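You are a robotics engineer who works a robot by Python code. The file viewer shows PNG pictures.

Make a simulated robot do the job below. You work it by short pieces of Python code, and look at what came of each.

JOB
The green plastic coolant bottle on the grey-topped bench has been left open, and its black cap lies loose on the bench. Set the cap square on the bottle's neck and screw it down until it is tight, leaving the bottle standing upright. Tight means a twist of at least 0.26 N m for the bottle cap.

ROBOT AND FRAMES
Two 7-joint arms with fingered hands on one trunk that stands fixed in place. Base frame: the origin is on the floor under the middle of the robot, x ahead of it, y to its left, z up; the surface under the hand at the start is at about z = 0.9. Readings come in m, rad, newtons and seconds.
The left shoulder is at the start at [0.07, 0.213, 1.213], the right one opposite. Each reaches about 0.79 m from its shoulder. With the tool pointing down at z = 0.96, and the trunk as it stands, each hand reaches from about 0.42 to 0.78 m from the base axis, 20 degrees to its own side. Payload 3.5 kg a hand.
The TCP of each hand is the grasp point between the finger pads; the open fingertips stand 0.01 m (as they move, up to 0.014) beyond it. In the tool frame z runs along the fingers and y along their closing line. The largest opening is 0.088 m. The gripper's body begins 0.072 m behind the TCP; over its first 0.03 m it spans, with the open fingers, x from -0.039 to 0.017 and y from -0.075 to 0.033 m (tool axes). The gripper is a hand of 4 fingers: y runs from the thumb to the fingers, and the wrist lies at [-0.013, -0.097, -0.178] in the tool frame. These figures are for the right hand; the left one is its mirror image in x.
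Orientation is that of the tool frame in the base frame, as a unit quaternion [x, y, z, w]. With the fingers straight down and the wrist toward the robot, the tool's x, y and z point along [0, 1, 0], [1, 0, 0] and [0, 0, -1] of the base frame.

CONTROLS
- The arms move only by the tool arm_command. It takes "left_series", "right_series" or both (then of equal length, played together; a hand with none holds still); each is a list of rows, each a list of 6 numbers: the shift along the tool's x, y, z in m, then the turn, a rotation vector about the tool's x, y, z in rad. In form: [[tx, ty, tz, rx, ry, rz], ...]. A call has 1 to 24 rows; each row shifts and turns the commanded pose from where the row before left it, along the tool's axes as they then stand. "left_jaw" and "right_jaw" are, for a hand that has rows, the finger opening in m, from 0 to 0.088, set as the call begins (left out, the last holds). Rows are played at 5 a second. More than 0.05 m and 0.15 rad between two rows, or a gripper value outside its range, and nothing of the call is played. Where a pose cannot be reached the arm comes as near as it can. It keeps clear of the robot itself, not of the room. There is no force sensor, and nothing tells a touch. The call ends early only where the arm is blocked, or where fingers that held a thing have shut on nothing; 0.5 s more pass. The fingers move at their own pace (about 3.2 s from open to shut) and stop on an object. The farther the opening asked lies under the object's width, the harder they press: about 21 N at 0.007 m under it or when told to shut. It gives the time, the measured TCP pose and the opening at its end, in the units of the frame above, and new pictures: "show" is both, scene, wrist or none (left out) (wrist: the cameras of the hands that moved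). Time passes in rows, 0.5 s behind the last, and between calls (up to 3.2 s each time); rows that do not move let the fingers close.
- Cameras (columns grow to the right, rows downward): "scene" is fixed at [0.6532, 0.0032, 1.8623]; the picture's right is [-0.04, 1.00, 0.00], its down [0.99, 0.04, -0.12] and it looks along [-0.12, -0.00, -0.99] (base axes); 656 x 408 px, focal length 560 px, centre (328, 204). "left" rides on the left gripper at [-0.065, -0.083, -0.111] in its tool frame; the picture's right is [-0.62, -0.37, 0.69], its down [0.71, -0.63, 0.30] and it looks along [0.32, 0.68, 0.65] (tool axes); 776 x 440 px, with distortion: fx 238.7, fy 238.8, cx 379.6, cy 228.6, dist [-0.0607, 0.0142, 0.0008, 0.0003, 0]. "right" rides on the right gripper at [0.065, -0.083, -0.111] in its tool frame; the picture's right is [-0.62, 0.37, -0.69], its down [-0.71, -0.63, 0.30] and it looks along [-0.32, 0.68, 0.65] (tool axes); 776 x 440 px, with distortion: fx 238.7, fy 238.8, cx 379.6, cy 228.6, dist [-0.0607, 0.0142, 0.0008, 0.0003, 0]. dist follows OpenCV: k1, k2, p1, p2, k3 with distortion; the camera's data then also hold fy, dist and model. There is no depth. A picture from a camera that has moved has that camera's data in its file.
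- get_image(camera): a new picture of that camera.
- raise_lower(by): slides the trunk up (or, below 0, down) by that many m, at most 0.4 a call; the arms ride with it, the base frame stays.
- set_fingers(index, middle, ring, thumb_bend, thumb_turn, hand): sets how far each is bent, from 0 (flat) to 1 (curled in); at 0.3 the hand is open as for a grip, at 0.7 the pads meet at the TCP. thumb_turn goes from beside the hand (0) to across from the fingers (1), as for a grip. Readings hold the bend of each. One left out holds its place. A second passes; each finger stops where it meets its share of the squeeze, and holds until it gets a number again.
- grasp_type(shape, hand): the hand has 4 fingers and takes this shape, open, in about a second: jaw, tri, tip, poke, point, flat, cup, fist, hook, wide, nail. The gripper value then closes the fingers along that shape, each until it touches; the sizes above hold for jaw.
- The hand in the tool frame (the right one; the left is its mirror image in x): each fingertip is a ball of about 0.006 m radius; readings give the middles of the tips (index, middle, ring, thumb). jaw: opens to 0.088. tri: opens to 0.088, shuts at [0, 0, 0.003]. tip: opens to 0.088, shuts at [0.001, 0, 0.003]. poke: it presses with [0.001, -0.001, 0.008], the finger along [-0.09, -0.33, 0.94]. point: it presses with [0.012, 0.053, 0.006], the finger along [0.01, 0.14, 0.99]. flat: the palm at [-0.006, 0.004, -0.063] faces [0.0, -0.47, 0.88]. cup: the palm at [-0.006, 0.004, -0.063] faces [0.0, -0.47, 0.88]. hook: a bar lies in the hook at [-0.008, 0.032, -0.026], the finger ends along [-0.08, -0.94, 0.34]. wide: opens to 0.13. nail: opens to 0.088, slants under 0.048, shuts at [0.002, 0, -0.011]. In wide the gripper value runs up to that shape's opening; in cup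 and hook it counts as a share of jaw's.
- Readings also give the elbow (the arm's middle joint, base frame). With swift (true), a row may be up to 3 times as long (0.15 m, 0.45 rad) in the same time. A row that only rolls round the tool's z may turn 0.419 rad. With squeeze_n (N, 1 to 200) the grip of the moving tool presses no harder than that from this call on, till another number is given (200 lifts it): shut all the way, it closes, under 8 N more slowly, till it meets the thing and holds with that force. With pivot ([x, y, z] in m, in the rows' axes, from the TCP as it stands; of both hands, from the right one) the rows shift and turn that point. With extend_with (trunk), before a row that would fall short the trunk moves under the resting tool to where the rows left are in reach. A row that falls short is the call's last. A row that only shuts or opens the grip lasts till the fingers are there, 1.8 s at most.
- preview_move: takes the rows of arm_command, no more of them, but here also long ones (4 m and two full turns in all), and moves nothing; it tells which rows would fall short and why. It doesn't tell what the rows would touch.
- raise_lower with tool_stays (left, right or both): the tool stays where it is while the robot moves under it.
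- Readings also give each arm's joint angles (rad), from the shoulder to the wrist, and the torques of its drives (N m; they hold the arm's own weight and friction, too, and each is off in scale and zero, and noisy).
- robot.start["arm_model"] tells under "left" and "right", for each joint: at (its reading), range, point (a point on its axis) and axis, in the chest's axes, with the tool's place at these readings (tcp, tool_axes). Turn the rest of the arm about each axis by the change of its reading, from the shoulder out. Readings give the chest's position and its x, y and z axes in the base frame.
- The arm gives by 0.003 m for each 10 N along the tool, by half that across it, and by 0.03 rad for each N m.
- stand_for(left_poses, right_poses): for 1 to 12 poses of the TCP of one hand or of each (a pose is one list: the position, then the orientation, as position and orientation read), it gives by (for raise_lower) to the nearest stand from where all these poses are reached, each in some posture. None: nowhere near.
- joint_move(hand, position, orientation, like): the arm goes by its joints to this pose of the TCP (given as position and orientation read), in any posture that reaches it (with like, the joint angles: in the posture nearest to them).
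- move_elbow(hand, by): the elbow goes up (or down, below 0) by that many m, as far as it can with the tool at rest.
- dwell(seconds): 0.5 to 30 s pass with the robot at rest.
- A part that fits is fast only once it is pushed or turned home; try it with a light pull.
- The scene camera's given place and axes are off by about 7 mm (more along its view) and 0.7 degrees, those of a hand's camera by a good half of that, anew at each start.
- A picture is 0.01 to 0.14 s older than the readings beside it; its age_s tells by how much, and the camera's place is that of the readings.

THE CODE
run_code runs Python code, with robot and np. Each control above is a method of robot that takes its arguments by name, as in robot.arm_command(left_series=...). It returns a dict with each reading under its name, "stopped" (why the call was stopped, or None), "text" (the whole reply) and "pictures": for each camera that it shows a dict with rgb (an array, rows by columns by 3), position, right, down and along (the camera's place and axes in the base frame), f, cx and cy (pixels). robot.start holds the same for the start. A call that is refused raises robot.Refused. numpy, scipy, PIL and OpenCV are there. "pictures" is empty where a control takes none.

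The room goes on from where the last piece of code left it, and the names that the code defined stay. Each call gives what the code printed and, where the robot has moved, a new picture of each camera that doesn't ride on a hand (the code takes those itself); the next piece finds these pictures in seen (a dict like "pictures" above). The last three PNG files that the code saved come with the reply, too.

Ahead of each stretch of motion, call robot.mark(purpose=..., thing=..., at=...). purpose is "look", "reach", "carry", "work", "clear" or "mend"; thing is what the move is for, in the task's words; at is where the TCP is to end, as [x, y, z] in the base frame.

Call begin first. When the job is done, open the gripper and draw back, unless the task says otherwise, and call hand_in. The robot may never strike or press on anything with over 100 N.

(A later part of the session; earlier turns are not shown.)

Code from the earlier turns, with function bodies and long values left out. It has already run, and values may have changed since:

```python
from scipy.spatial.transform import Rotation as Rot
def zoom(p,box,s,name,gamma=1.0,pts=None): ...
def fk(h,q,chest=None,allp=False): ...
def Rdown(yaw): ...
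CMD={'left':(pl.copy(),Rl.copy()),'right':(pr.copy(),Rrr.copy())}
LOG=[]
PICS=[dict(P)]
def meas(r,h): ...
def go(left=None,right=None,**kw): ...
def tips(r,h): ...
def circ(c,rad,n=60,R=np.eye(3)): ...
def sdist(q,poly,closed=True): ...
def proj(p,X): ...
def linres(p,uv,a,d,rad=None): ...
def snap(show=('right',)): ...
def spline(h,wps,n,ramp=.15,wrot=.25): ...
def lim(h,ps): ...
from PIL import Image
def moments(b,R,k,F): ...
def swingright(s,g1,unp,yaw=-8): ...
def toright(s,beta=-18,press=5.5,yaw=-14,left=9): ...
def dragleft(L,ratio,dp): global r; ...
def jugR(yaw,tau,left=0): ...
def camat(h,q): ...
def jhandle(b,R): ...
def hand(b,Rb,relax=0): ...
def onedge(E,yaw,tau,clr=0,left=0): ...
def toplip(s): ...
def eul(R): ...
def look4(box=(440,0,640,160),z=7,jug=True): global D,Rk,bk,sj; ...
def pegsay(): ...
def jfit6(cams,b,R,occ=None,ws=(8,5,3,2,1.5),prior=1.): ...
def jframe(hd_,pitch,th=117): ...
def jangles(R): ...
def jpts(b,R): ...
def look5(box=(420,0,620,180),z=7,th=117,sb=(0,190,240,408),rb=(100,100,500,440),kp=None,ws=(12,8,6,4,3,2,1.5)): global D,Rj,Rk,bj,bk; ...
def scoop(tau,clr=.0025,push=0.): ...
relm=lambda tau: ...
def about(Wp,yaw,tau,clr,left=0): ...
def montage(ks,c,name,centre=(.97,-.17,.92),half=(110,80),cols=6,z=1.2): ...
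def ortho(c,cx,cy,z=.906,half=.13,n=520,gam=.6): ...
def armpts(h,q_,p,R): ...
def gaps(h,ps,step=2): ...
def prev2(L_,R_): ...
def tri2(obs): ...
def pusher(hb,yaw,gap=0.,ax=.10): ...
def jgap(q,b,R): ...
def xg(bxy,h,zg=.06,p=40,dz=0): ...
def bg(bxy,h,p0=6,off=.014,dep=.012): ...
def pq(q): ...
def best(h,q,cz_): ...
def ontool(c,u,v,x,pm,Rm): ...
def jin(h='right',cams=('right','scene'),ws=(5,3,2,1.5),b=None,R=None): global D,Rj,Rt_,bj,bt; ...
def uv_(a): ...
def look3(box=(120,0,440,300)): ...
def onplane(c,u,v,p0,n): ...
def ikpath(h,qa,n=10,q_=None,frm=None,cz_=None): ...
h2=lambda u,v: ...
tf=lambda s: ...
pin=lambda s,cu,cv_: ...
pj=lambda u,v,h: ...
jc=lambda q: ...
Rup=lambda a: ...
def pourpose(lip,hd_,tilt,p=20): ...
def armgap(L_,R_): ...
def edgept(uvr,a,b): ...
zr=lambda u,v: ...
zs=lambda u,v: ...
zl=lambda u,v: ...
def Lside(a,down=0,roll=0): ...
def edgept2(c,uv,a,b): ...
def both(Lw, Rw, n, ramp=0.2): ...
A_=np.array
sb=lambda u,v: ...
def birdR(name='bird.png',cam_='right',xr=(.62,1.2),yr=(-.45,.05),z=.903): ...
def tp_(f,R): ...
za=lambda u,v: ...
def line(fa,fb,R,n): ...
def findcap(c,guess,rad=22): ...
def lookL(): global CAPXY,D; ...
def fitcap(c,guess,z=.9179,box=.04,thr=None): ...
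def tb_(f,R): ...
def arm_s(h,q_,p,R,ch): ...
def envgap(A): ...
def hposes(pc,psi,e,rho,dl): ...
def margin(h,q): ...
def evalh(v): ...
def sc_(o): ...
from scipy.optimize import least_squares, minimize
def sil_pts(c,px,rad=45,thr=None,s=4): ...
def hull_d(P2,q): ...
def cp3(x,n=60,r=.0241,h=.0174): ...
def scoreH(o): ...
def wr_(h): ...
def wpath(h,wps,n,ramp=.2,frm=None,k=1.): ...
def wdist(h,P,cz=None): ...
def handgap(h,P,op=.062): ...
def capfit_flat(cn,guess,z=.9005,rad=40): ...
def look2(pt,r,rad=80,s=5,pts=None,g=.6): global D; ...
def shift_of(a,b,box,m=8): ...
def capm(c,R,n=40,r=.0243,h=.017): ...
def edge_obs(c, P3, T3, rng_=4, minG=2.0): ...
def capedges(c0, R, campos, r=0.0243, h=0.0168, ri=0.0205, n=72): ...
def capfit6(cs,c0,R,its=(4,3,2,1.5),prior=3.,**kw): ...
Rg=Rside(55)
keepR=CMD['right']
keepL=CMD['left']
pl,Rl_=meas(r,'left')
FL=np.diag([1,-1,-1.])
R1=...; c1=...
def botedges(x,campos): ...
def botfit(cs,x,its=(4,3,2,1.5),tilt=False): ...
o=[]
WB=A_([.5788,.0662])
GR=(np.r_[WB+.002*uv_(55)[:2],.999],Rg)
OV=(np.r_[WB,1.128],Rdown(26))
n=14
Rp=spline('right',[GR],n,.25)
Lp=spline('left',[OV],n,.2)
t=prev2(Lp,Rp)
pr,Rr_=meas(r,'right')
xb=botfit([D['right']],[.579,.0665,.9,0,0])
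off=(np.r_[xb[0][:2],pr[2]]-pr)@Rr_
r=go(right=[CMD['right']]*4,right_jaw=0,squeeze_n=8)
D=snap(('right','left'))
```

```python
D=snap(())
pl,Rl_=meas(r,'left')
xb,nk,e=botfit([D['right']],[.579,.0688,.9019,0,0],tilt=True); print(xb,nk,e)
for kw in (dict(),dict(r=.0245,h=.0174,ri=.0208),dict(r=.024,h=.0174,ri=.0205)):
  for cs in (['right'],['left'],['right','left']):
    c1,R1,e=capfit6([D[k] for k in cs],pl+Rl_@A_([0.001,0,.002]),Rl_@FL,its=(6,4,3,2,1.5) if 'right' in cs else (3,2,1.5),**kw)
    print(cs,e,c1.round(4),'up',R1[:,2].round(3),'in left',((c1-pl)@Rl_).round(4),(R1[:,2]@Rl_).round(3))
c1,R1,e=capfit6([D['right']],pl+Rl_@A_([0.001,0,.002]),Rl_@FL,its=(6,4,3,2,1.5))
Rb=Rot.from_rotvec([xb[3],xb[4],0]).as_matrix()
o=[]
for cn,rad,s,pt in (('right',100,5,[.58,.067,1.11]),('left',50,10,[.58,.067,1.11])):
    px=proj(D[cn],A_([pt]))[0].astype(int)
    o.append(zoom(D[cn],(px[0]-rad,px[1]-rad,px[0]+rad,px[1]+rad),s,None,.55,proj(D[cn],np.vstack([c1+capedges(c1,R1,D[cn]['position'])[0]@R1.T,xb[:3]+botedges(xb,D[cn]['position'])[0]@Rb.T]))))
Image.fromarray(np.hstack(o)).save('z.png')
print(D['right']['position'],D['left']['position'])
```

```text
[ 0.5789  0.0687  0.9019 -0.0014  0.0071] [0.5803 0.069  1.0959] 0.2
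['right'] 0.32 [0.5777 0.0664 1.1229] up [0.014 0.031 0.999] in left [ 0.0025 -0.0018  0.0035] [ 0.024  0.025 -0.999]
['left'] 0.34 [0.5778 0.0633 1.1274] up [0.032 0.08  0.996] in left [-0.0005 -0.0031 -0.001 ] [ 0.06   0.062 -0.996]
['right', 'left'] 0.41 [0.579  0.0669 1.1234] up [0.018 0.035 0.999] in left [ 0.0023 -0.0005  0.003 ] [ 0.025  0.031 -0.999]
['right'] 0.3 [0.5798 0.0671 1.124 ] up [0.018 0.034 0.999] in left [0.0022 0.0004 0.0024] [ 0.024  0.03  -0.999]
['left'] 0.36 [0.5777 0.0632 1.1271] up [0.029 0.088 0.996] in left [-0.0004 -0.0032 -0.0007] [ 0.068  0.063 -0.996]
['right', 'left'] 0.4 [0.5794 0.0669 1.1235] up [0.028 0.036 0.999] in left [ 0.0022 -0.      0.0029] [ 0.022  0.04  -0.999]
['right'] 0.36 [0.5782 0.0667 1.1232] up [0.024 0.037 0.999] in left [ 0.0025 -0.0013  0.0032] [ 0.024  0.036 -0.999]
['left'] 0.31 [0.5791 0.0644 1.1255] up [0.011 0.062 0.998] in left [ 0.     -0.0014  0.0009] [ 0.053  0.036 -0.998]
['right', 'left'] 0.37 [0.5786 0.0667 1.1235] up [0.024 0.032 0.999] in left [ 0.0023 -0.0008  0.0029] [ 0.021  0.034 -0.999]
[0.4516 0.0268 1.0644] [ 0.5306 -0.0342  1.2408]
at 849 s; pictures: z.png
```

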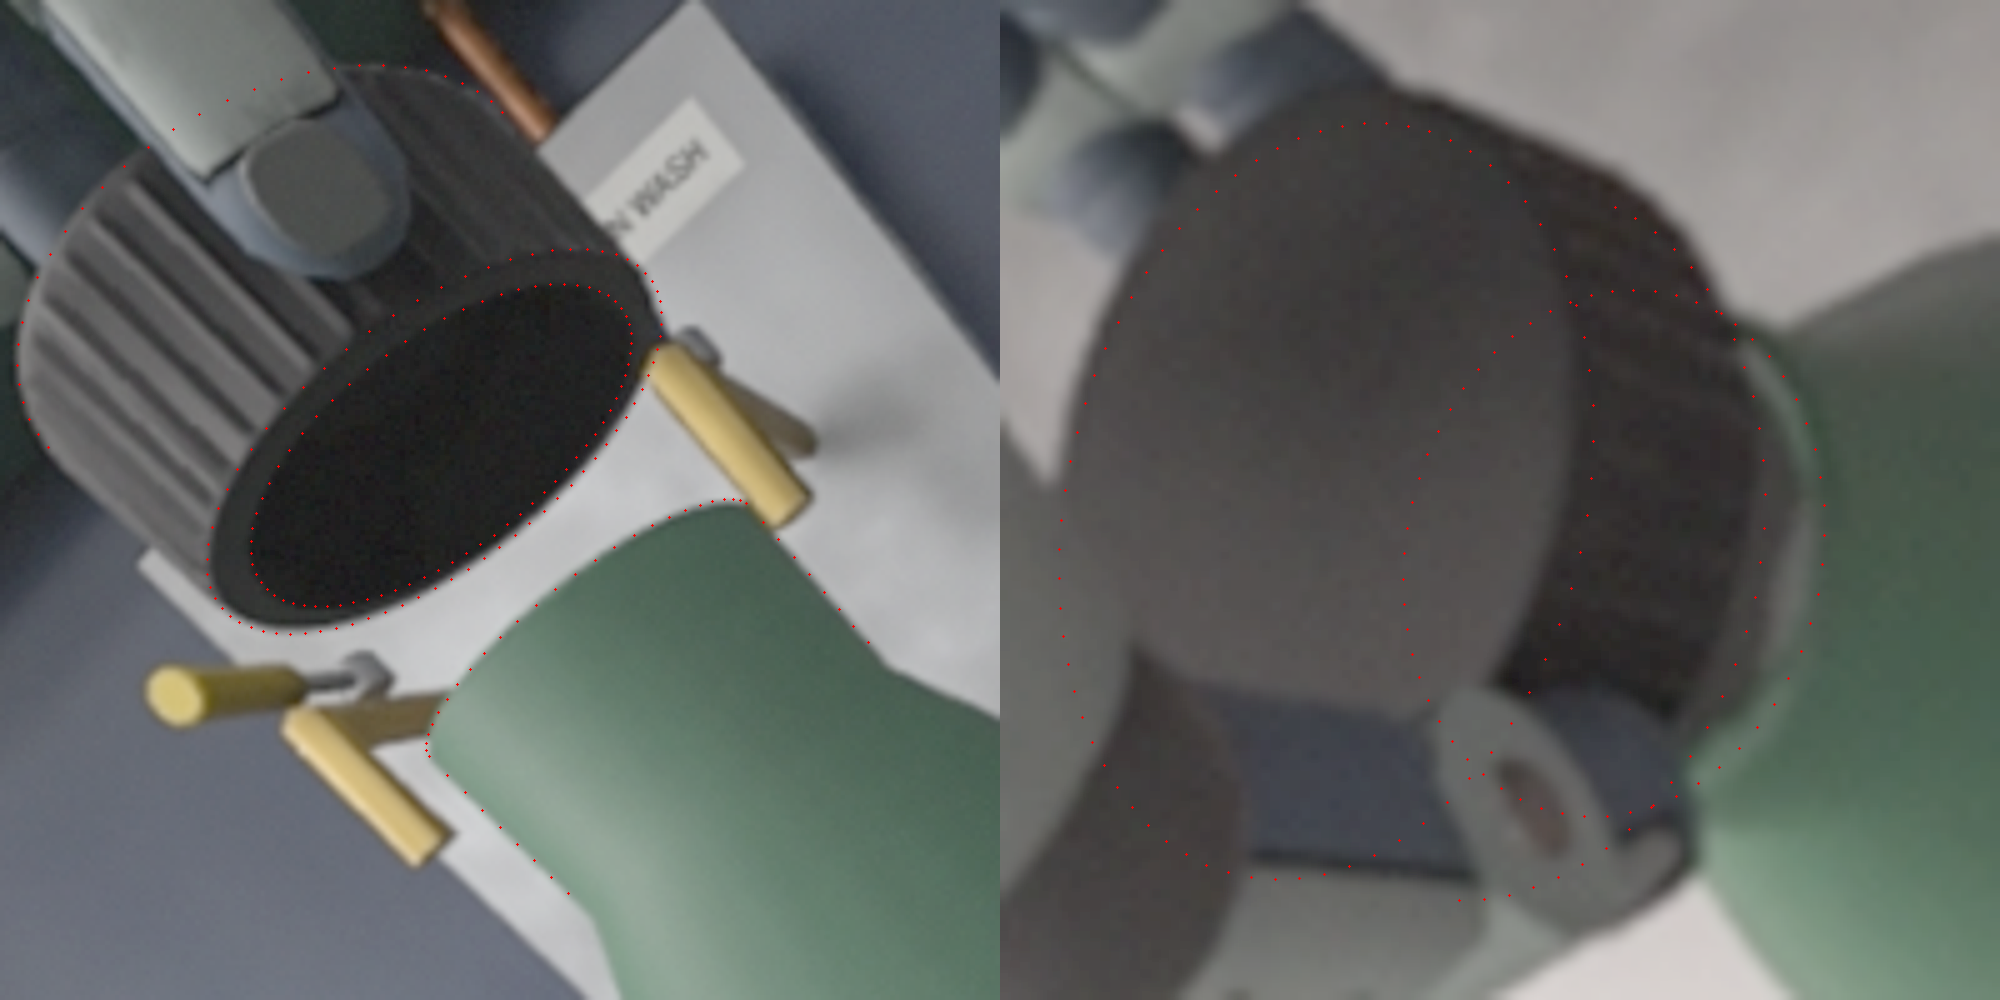

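```python
px=proj(D['left'],A_([[.58,.067,1.11]]))[0].astype(int)
zoom(D['left'],(400,230,540,350),10,'z2.png',.55,proj(D['left'],np.vstack([circ(nk,.0197),circ(nk,.0172),circ(xb[:3]+Rb[:,2]*.1293,.042,90),circ(xb[:3]+Rb[:,2]*.1135,.0424,90)])));
```

```text
at 849 s; pictures: z2.png
```

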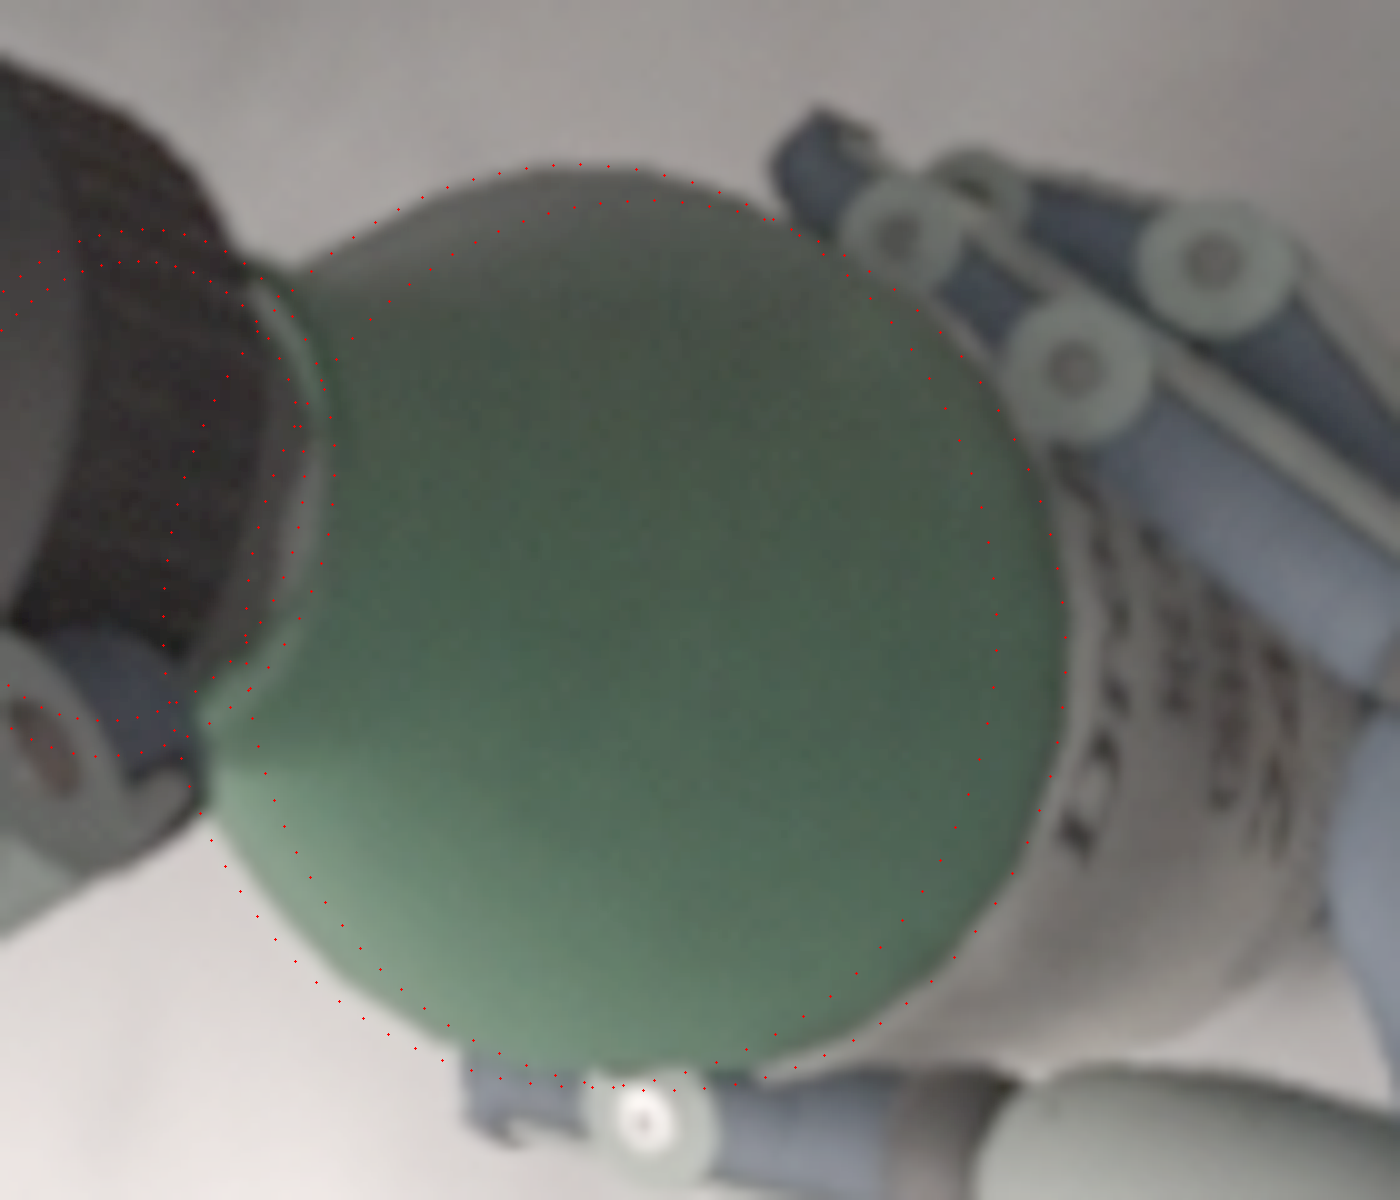

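```python
def recentre(c,up,c_to,up_to=(0,0,1)):
    up=A_(up,float); up/=np.linalg.norm(up); ut=A_(up_to,float); ut/=np.linalg.norm(ut)
    dR=Rot.from_rotvec(np.cross(up,ut)).as_matrix(); pm=meas(LOG[-1],'left')[0]
    return (CMD['left'][0]+(A_(c_to)+dR@(pm-c)-pm),dR@CMD['left'][1])
robot.mark(purpose='carry',thing='black cap',at=[.581,.067,1.095])
tg=recentre(A_([.5792,.0669,1.1234]),[.02,.034,1],[.5803,.069,1.1085],[.003,0,1])
r=go(left=spline('left',[tg],4,.3))
def capneck(c_in=(.0022,-.0003,.003),show=True,its=(4,3,2,1.5)):
    global D,xb,nk,c1,R1
    D=snap(()); pl,Rl_=meas(LOG[-1],'left')
    xb,nk,e=botfit([D['right']],xb,its=(3,2,1.5),tilt=True); print('neck',nk,'tilt',xb[3:],e)
    Rb=Rot.from_rotvec([xb[3],xb[4],0]).as_matrix()
    for cs in (['right'],['right','left']):
        c1,R1,e=capfit6([D[k] for k in cs],pl+Rl_@A_(c_in),np.eye(3),its=its,r=.0245,h=.0174,ri=.0208)
        print(cs,e,c1.round(4),'up',R1[:,2].round(3),'to neck mm',((c1-nk)*1e3).round(1),'in left',((c1-pl)@Rl_).round(4))
    o=[]
    for cn,rad,s in (('right',80,5),('left',50,8)):
        px=proj(D[cn],A_([[.58,.068,1.10]]))[0].astype(int)
        o.append(zoom(D[cn],(px[0]-rad,px[1]-rad,px[0]+rad,px[1]+rad),s,None,.55,proj(D[cn],np.vstack([c1+capedges(c1,R1,D[cn]['position'],r=.0245,h=.0174,ri=.0208)[0]@R1.T,xb[:3]+botedges(xb,D[cn]['position'])[0]@Rb.T])) if show else None))
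    Image.fromarray(np.hstack(o)).save('z.png')
capneck()
```

```text
t 850.9 stopped None chest [0.004, 0.0, 1.1987]
left [0.5816 0.0667 1.1102] err mm [ 1.8 -1.5 -2.9] rot [ 0.0025  0.0037 -0.0028] w 0.0419 bend [0.51, 0.5, 1.0, 0.5, 1.0]
   tips [[-0.0073, 0.0272, 0.003], [0.0069, 0.0281, 0.0034], [0.0211, -0.004, -0.0546], [0.0002, -0.0278, 0.0019]]
   q [2.445, -0.136, 0.691, 1.449, 0.993, -0.353, 0.302] tau [12.11, 4.23, 1.91, -5.49, 0.19, 0.35, 0.07]
right [0.5787 0.0664 0.9964] err mm [-1.2 -1.4 -2.6] rot [-0.0013 -0.0007 -0.0036] w 0.0835 bend [0.31, 0.35, 0.36, 0.32, 0.98]
   tips [[0.0052, 0.0489, 0.0029], [-0.0083, 0.0441, 0.004], [-0.0232, 0.0444, 0.0008], [-0.0004, -0.0493, 0.0016]]
   q [1.129, 0.269, 1.162, 1.588, -1.089, 0.853, -0.702] tau [12.34, -0.28, 5.64, 1.33, -0.69, -0.43, -0.03]
neck [0.5802 0.0692 1.0959] tilt [-0.0009  0.0052] 0.18
['right'] 0.35 [0.582  0.0708 1.1092] up [ 0.001 -0.002  1.   ] to neck mm [ 1.8  1.6 13.3] in left [0.0035 0.0021 0.0012]
['right', 'left'] 0.34 [0.5803 0.0695 1.108 ] up [ 0.024 -0.012  1.   ] to neck mm [ 0.1  0.3 12.1] in left [ 0.003  -0.      0.0022]
at 851 s; pictures: scene, z.png
```

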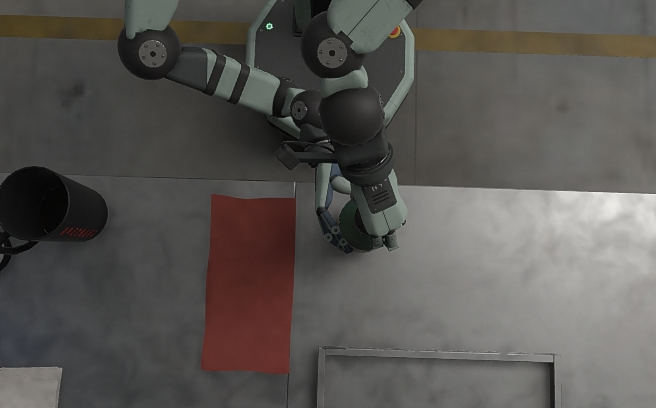

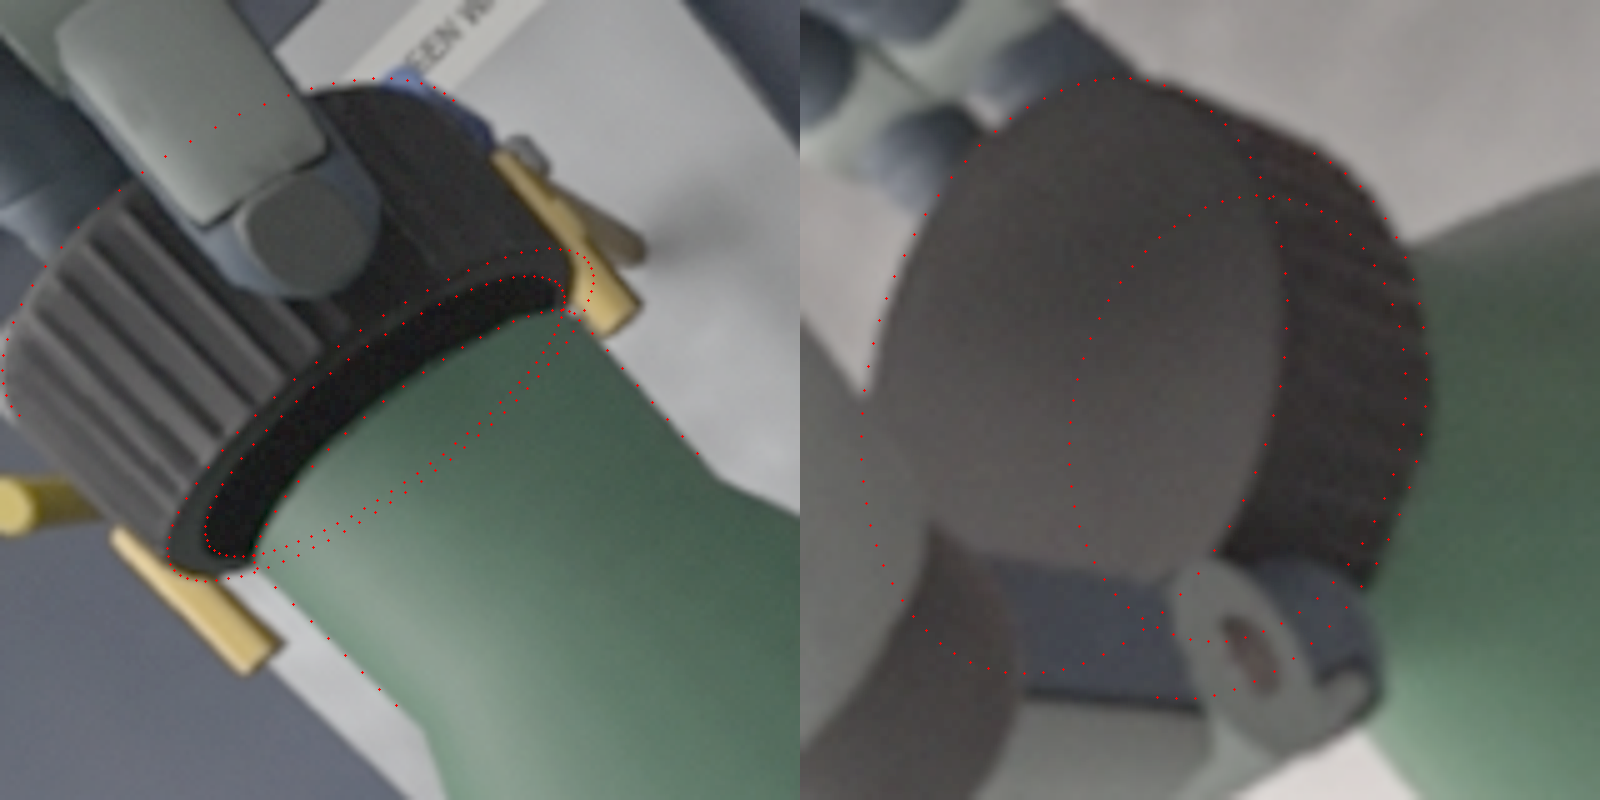

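```python
tg=(CMD['left'][0]+A_([0,-.0007,-.012]),CMD['left'][1])
r=go(left=spline('left',[tg],4,.3))
capneck((.003,0,.002),show=False)
```

```text
t 852.2 stopped None chest [0.004, -0.0015, 1.1984]
left [0.5802 0.0692 1.1027] err mm [0.4 1.7 1.6] rot [-0.0007 -0.0015 -0.0001] w 0.0427 bend [0.51, 0.5, 1.0, 0.5, 1.0]
   tips [[-0.0078, 0.0267, 0.0033], [0.007, 0.0281, 0.0029], [0.0211, -0.004, -0.0546], [0.0006, -0.0277, 0.0018]]
   q [2.429, -0.133, 0.689, 1.466, 0.986, -0.325, 0.323] tau [9.25, 2.94, 2.13, -3.26, -0.01, -0.18, 0.07]
right [0.5786 0.0664 0.9965] err mm [-1.3 -1.4 -2.5] rot [-0.0013 -0.0007 -0.0036] w 0.0835 bend [0.31, 0.35, 0.36, 0.32, 0.98]
   tips [[0.0052, 0.0489, 0.0029], [-0.0083, 0.0441, 0.004], [-0.0232, 0.0444, 0.0008], [-0.0012, -0.0489, 0.0021]]
   q [1.129, 0.269, 1.164, 1.587, -1.086, 0.852, -0.698] tau [12.25, -1.04, 5.63, 1.77, -0.75, -0.39, -0.11]
neck [0.5798 0.0691 1.0959] tilt [ 0.0022 -0.0017] 0.2
['right'] 0.41 [0.5742 0.0686 1.0981] up [ 0.078 -0.008  0.997] to neck mm [-5.6 -0.5  2.2] in left [ 0.002  -0.0058  0.0045]
['right', 'left'] 0.53 [0.5799 0.0714 1.1007] up [0.07  0.06  0.996] to neck mm [0.1 2.3 4.8] in left [0.0021 0.0006 0.002 ]
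at 852 s; pictures: scene, z.png
```

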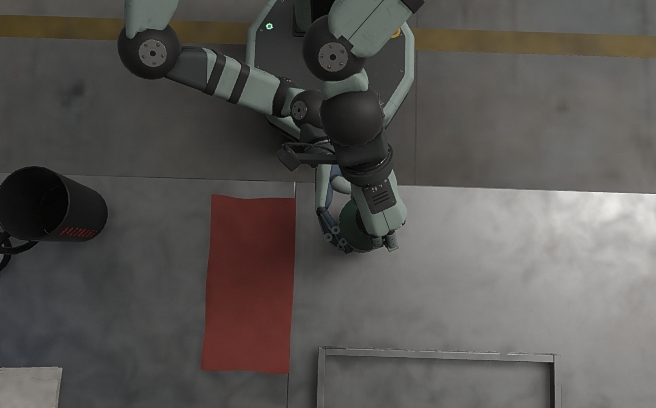

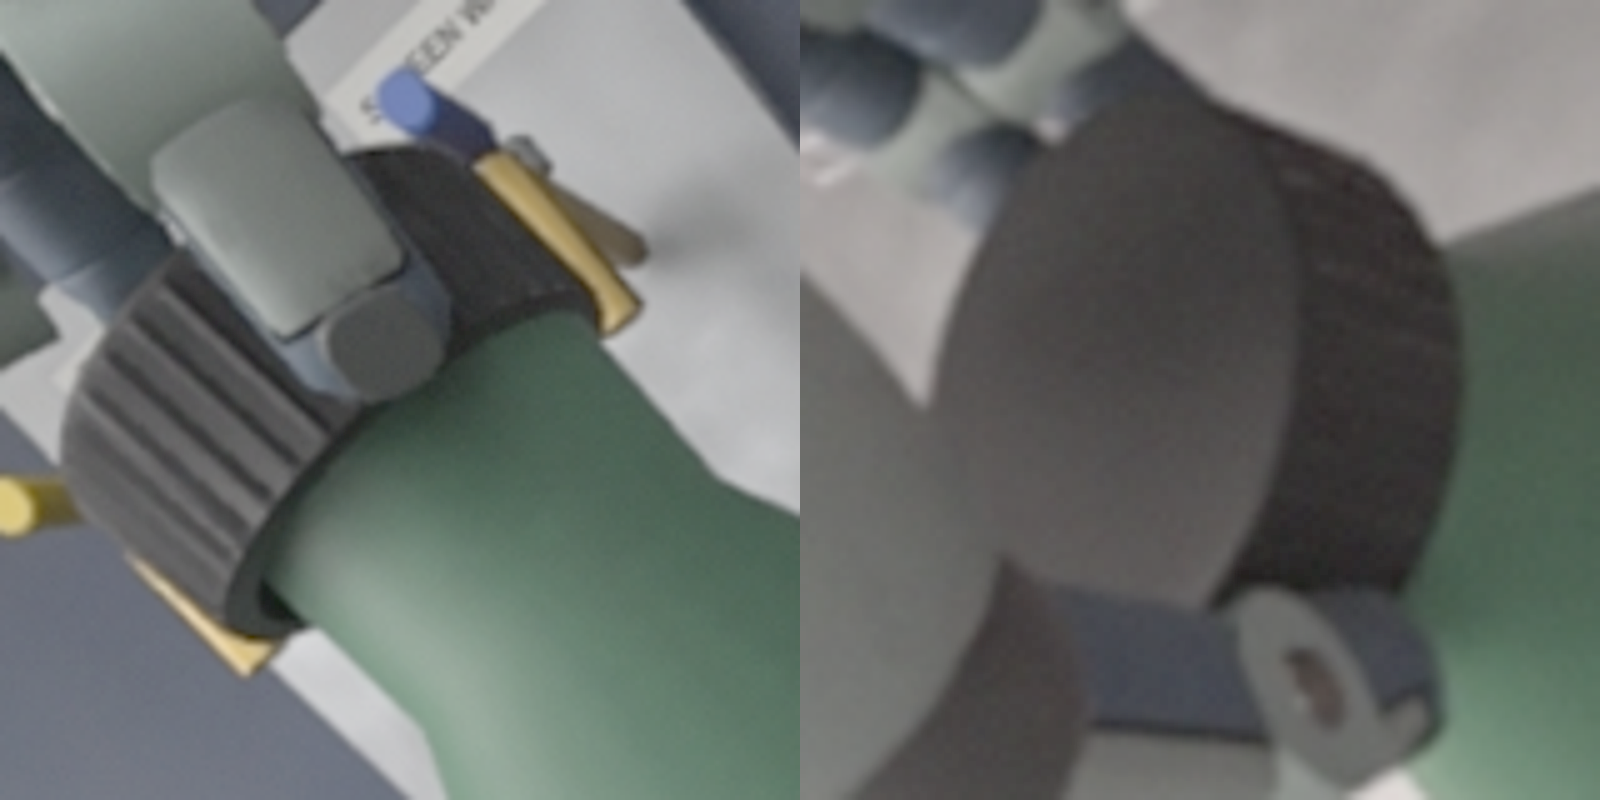

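```python
px=proj(D['right'],A_([[.58,.068,1.10]]))[0].astype(int); BOXR=(px[0]-75,px[1]-60,px[0]+65,px[1]+70); print(BOXR)
zoom(D['right'],BOXR,10,'z2.png',.5);
```

```text
(np.int64(167), np.int64(79), np.int64(307), np.int64(209))
at 852 s; pictures: z2.png
```

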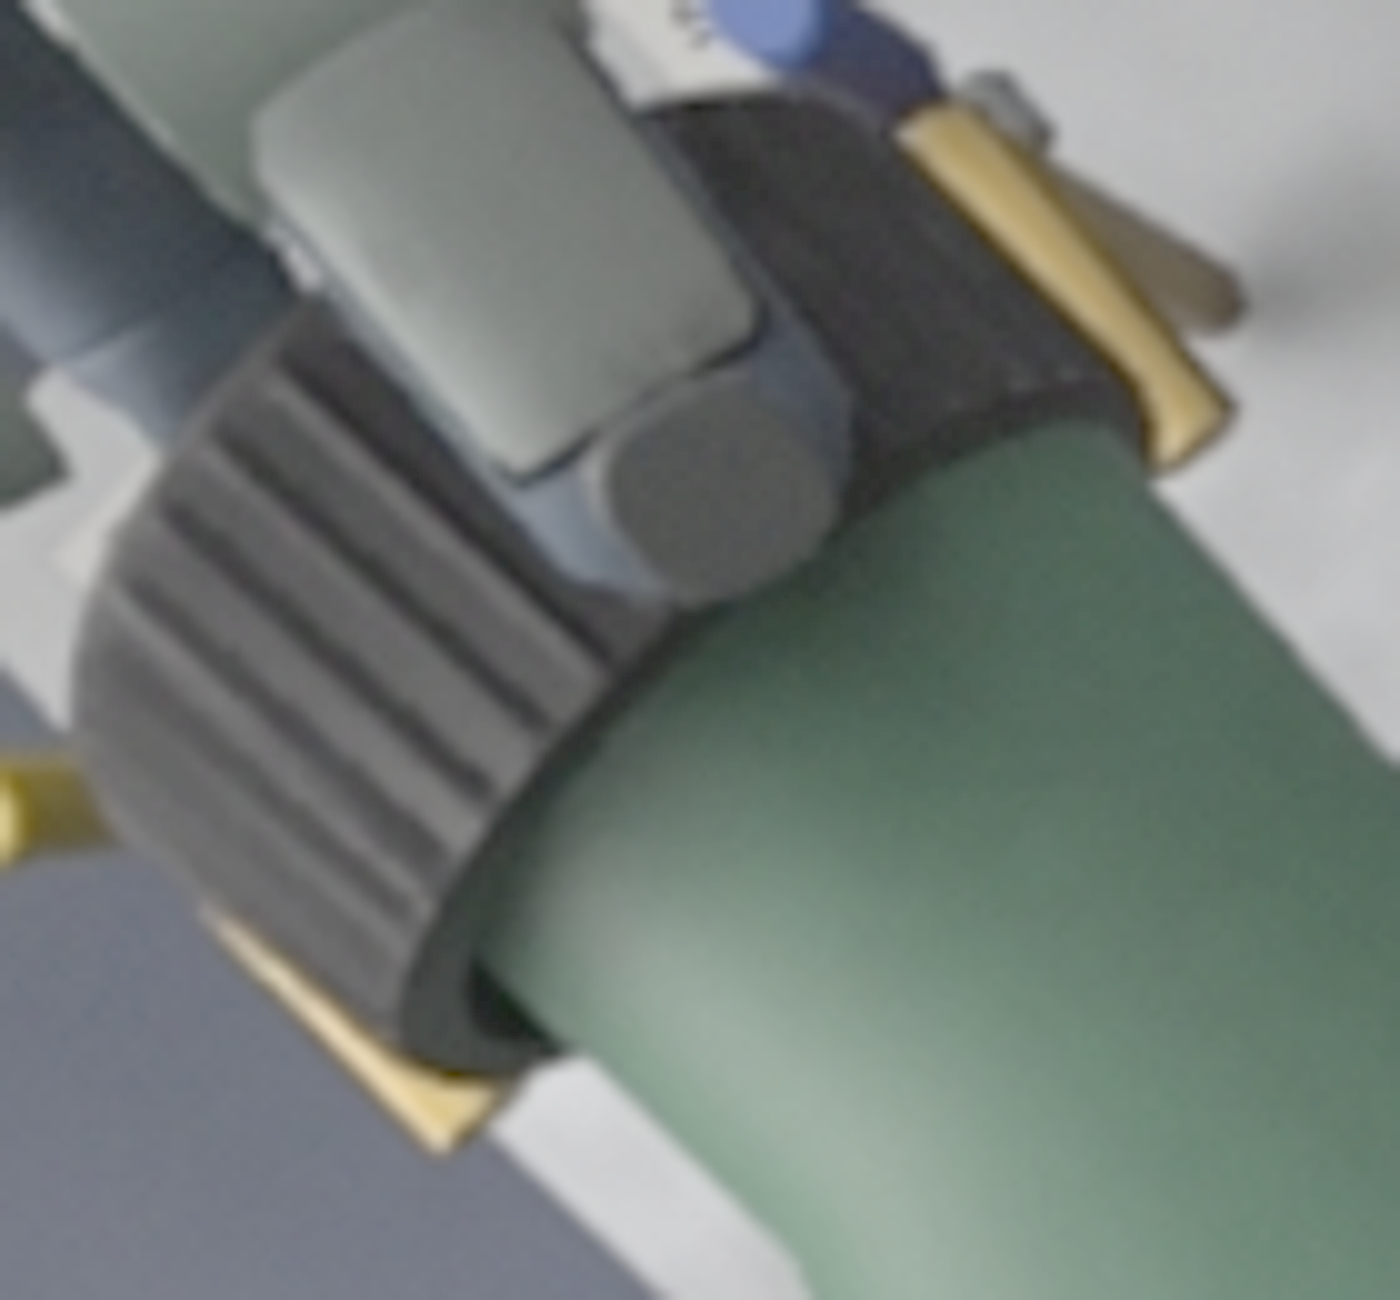

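```python
def zp(l,box=BOXR,s=10): return A_(l,float)/s+box[:2]
def capfit_pts(ob,x0,c=None,fixx=None,r=.0243,h=.0172):
    c=D['right'] if c is None else c
    def f(x):
        R=Rot.from_rotvec([x[3],x[4],0]).as_matrix(); a=R[:,2]; o=[]
        for nm,z,rr in (('top',h/2,r),('rim',-h/2,r),('in',-h/2,.0207)):
            if nm in ob: o.append(sdist(ob[nm],proj(c,circ(x[:3]+a*z,rr,120,R))))
        o.append(linres(c,ob['side'],x[:3],a,r))
        if fixx: o.append([(x[0]-fixx)*3000])
        return np.concatenate(o)
    s=least_squares(f,x0,loss='soft_l1',x_scale=[.001]*3+[.02]*2); return s.x[:3].round(4),Rot.from_rotvec([s.x[3],s.x[4],0]).as_matrix()[:,2].round(3),np.abs(s.fun).mean().round(2)
ob=dict(top=zp([(72,690),(95,585),(160,465),(225,380),(305,295),(640,108),(720,95),(800,95),(880,130)]),side=zp([(200,905),(390,1040),(900,150),(1030,280),(1130,385)]),rim=zp([(402,990),(440,900),(490,810),(550,740),(610,675),(670,615),(880,460),(960,410),(1060,380),(1140,420),(420,1062),(470,1078),(550,1062)]))
ob['in']=zp([(470,975),(475,1015),(510,1038)])
for fx in (None,.578,.580): print(capfit_pts(ob,[.579,.071,1.10,0,0],fixx=fx))
print(nk)
def wrench(h,ra,rb):
    q=A_(rb[h+'_joint angles']); ch=A_(rb['chest position']); p,R,pts=fk(h,q,ch,True)
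    J=np.array([np.r_[np.cross(a,p-o),a] for o,a in pts[:7]]); dt=A_(rb[h+'_joint torques'])-A_(ra[h+'_joint torques']); w=1/A_([.5,.5,.3,.3,.08,.08,.04])
    return np.linalg.lstsq(np.vstack([J*w[:,None],np.diag([.05,.05,.05,1,1,.3])]),np.r_[dt*w,np.zeros(6)],rcond=None)[0].round(2),J
print(wrench('left',LOG[-2],LOG[-1]))
```

```text
(array([0.5826, 0.0723, 1.1032]), array([0.04 , 0.082, 0.996]), np.float64(0.37))
(array([0.5809, 0.0717, 1.1025]), array([0.041, 0.084, 0.996]), np.float64(0.78))
(array([0.581 , 0.0717, 1.1025]), array([0.041, 0.084, 0.996]), np.float64(0.58))
[0.5798 0.0691 1.0959]
(array([-3.06, -0.48, -6.54,  0.14, -0.65, -0.01]), array([[ 0.0944,  0.    ,  0.5078,  0.    , -1.    ,  0.    ],
       [ 0.0939,  0.2606,  0.1087, -0.7567,  0.    ,  0.6538],
       [-0.1202, -0.442 ,  0.0258, -0.648 ,  0.1325, -0.75  ],
       [-0.2581,  0.0621, -0.2778,  0.548 ,  0.7651, -0.3382],
       [-0.0323,  0.2494,  0.044 ,  0.5891, -0.0658,  0.8054],
       [ 0.1754,  0.0127,  0.0989,  0.1927, -0.9565, -0.2191],
       [ 0.0219, -0.0224,  0.0073, -0.5556, -0.2904,  0.7791]]))
at 852 s; pictures: none, as the robot has not moved
```

```python
tg=(CMD['left'][0]+A_([-.001,-.001,.007]),CMD['left'][1])
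r=go(left=spline('left',[tg],2,.5))
D=snap(()); zoom(D['right'],BOXR,10,'z2.png',.5)
xb,nk,e=botfit([D['right']],xb,its=(3,2,1.5),tilt=True); print('neck',nk,'tilt',xb[3:],e)
BOXL=(345,220,445,320)
Image.fromarray(np.hstack([zoom(PICS[k]['left'],BOXL,6,None,.55) for k in (-3,-2,-1)])).save('z.png')
```

```text
t 853.0 stopped None chest [0.004, -0.0012, 1.1969]
left [0.5801 0.0671 1.1066] err mm [ 1.3  0.6 -1.5] rot [-0.0002  0.003  -0.0011] w 0.0427 bend [0.51, 0.5, 1.0, 0.5, 1.0]
   tips [[-0.0078, 0.0267, 0.0033], [0.007, 0.0281, 0.0029], [0.0211, -0.004, -0.0546], [0.0006, -0.0277, 0.0018]]
   q [2.44, -0.136, 0.693, 1.463, 0.991, -0.339, 0.318] tau [12.18, 3.17, 2.21, -4.96, 0.35, 0.55, 0.15]
right [0.5788 0.0662 0.9964] err mm [-1.1 -1.6 -2.6] rot [-0.0057 -0.0014 -0.0055] w 0.0854 bend [0.31, 0.35, 0.36, 0.33, 0.98]
   tips [[0.0052, 0.0489, 0.0029], [-0.0083, 0.0441, 0.004], [-0.0215, 0.0438, 0.0009], [0.0002, -0.0492, 0.0023]]
   q [1.131, 0.269, 1.162, 1.588, -1.089, 0.855, -0.702] tau [12.44, -1.24, 5.66, 1.4, -0.65, -0.49, 0.02]
neck [0.5802 0.069  1.0958] tilt [0.0022 0.002 ] 0.17
at 853 s; pictures: scene, z2.png, z.png
```

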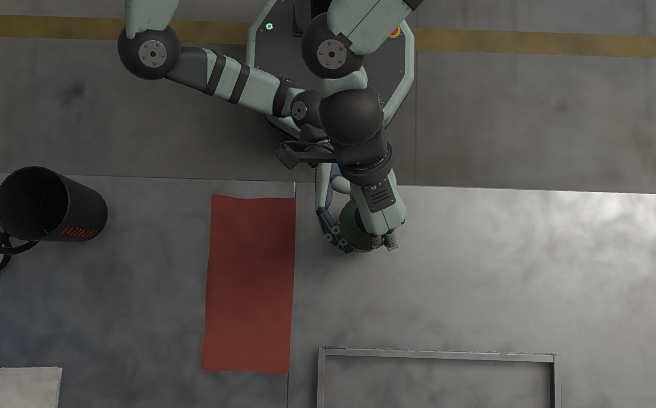

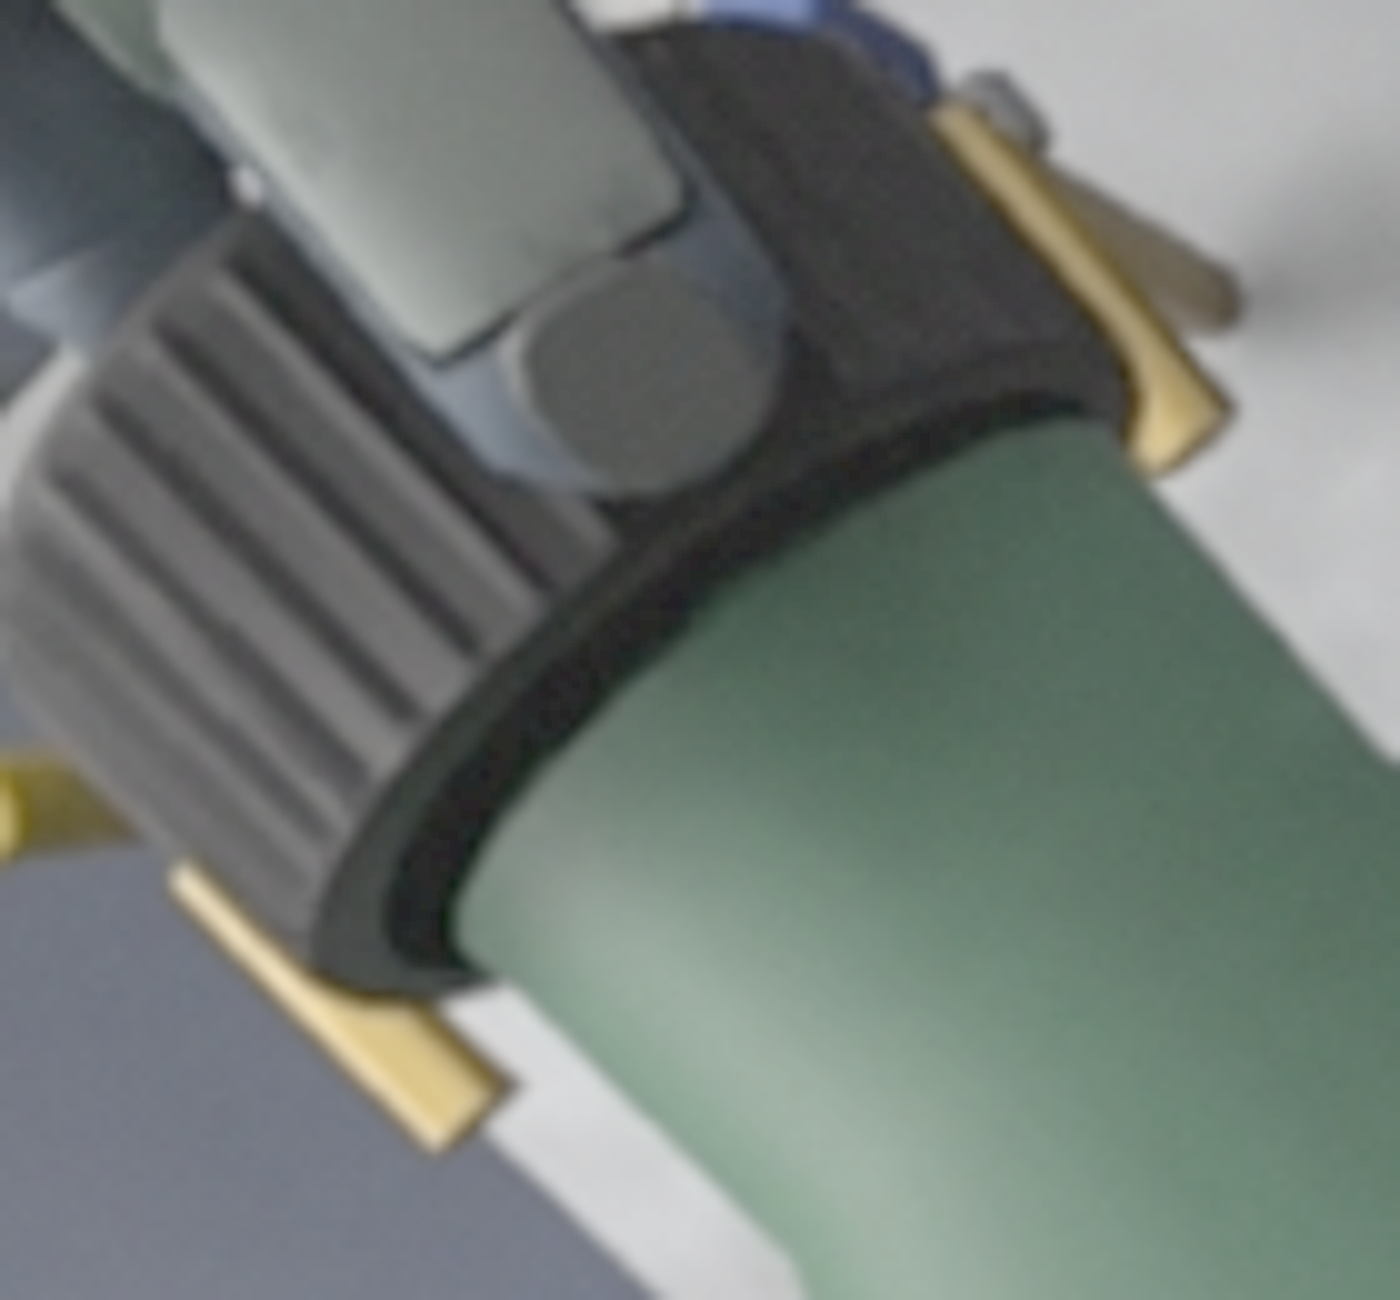

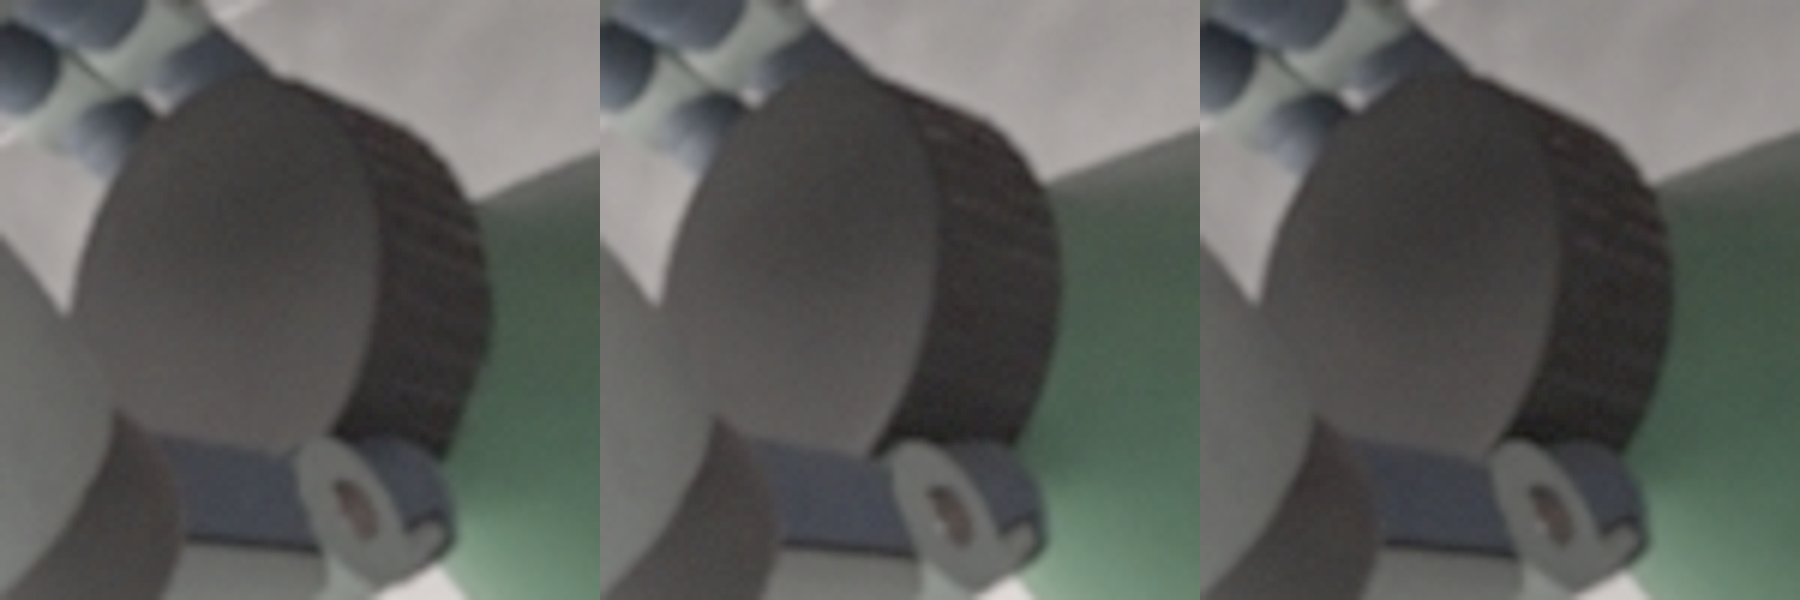

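```python
ob=dict(top=zp([(3,540),(25,465),(85,365),(150,295),(245,205),(600,42),(700,22),(780,25),(840,50)]),side=zp([(60,760),(175,855),(300,955),(935,120),(1030,235),(1110,345)]),rim=zp([(315,925),(345,840),(400,755),(470,670),(550,600),(620,545),(880,400),(950,360),(1050,340),(1130,390),(1128,435),(330,985),(380,1002),(440,1000),(500,985)]))
ob['in']=zp([(385,905),(410,830),(480,725),(560,645),(660,565),(760,500),(870,432),(970,392),(1040,385),(400,958),(450,968)])
def capfit_free(ob,x0,c,fixx):
    def f(x):
        R=Rot.from_rotvec([x[3],x[4],0]).as_matrix(); a=R[:,2]; o=[]; r_,h,ri=x[5:8]
        for nm,z,rr in (('top',h,r_-.0003),('rim',0,r_-.0003),('in',0,ri)):
            if nm in ob: o.append(sdist(ob[nm],proj(c,circ(x[:3]+a*z,rr,120,R))))
        o.append(linres(c,ob['side'],x[:3],a,r_)); o.append([(x[0]-fixx)*30000])
        return np.concatenate(o)
    s=least_squares(f,np.r_[x0,.0243,.017,.0207],loss='soft_l1',x_scale=[.001]*3+[.02]*2+[.001]*3); return s.x[:3].round(4),Rot.from_rotvec([s.x[3],s.x[4],0]).as_matrix()[:,2].round(3),s.x[5:].round(4),np.abs(s.fun).mean().round(2)
for fx in (.578,.580,.582): print(capfit_free(ob,[fx,.071,1.098,0,0],D['right'],fx))
qn=zp([(450,920),(480,840),(550,750),(650,655),(760,565),(880,485),(980,435),(1060,418),(1110,430)]); qs_=zp([(520,990),(650,1110),(780,1240),(1150,485),(1270,615),(1380,745)])
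for rn in (.0194,.0197,.020):
    s=least_squares(lambda x:np.r_[sdist(qn,proj(D['right'],circ(x,rn,120))),linres(D['right'],qs_,x,A_([0,0,1.]),rn)],nk,x_scale=.001); print(rn,s.x.round(4),abs(s.fun).mean())
# left camera: cap outline
zl=lambda l:(A_(l,float)-[1200,0])/6+BOXL[:2]
ql_top=zl([(1262,300),(1275,225),(1305,160),(1350,110),(1400,80),(1440,70),(1520,130),(1553,200),(1560,270),(1545,350),(1510,420)]); ql_rim=zl([(1620,140),(1655,190),(1672,260),(1668,330),(1648,400),(1628,445)]); ql_s=zl([(1500,85),(1590,125)])
for rr in (.024,.0243,.0246):
  def f(x):
    R=Rot.from_rotvec([x[3],x[4],0]).as_matrix(); a=R[:,2]; o=[]; h,ri=x[5:7]; c=D['right']; L=D['left']
    for nm,z,q in (('top',h,rr-.0003),('rim',0,rr-.0003),('in',0,ri)): o.append(sdist(ob[nm],proj(c,circ(x[:3]+a*z,q,120,R))))
    o+=[linres(c,ob['side'],x[:3],a,rr),sdist(ql_top,proj(L,circ(x[:3]+a*h,rr-.0003,120,R))),sdist(ql_rim,proj(L,circ(x[:3],rr,120,R))),linres(L,ql_s,x[:3],a,rr)]
    return np.concatenate(o)
  s=least_squares(f,[.58,.07,1.098,0,0,.017,.0207],x_scale=[.001]*3+[.02]*2+[.001]*2); print(rr,s.x.round(4),abs(s.fun).mean())
pl,Rl_=meas(r,'left'); tp=tips(r,'left'); print(tp, ((tp[0]+tp[1])/2+tp[3])/2)
```

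```text
(array([0.578 , 0.0699, 1.0969]), array([0.044, 0.014, 0.999]), array([0.024 , 0.0169, 0.0204]), np.float64(0.45))
(array([0.58  , 0.0706, 1.0974]), array([0.044, 0.014, 0.999]), array([0.0244, 0.0172, 0.0207]), np.float64(0.46))
(array([0.582 , 0.0712, 1.0979]), array([0.044, 0.014, 0.999]), array([0.0248, 0.0174, 0.0211]), np.float64(0.46))
0.0194 [0.5781 0.0683 1.0956] 0.21396679624859336
0.0197 [0.5801 0.0689 1.0961] 0.2139667941683123
0.02 [0.582  0.0695 1.0965] 0.21396679718843228
0.024 [ 0.579   0.0702  1.0973 -0.0127  0.0352  0.0172  0.0206] 0.5322603380440819
0.0243 [ 0.5792  0.0704  1.0973 -0.0151  0.0311  0.017   0.0206] 0.48608839959873035
0.0246 [ 0.5793  0.0705  1.0974 -0.0176  0.0273  0.0169  0.0207] 0.5455927971905983
[[0.6076 0.0719 1.1038]
 [0.6023 0.0858 1.1046]
 [0.5665 0.0825 1.1616]
 [0.555  0.0556 1.1041]] [0.58   0.0672 1.1041]
at 853 s; pictures: none, as the robot has not moved
```

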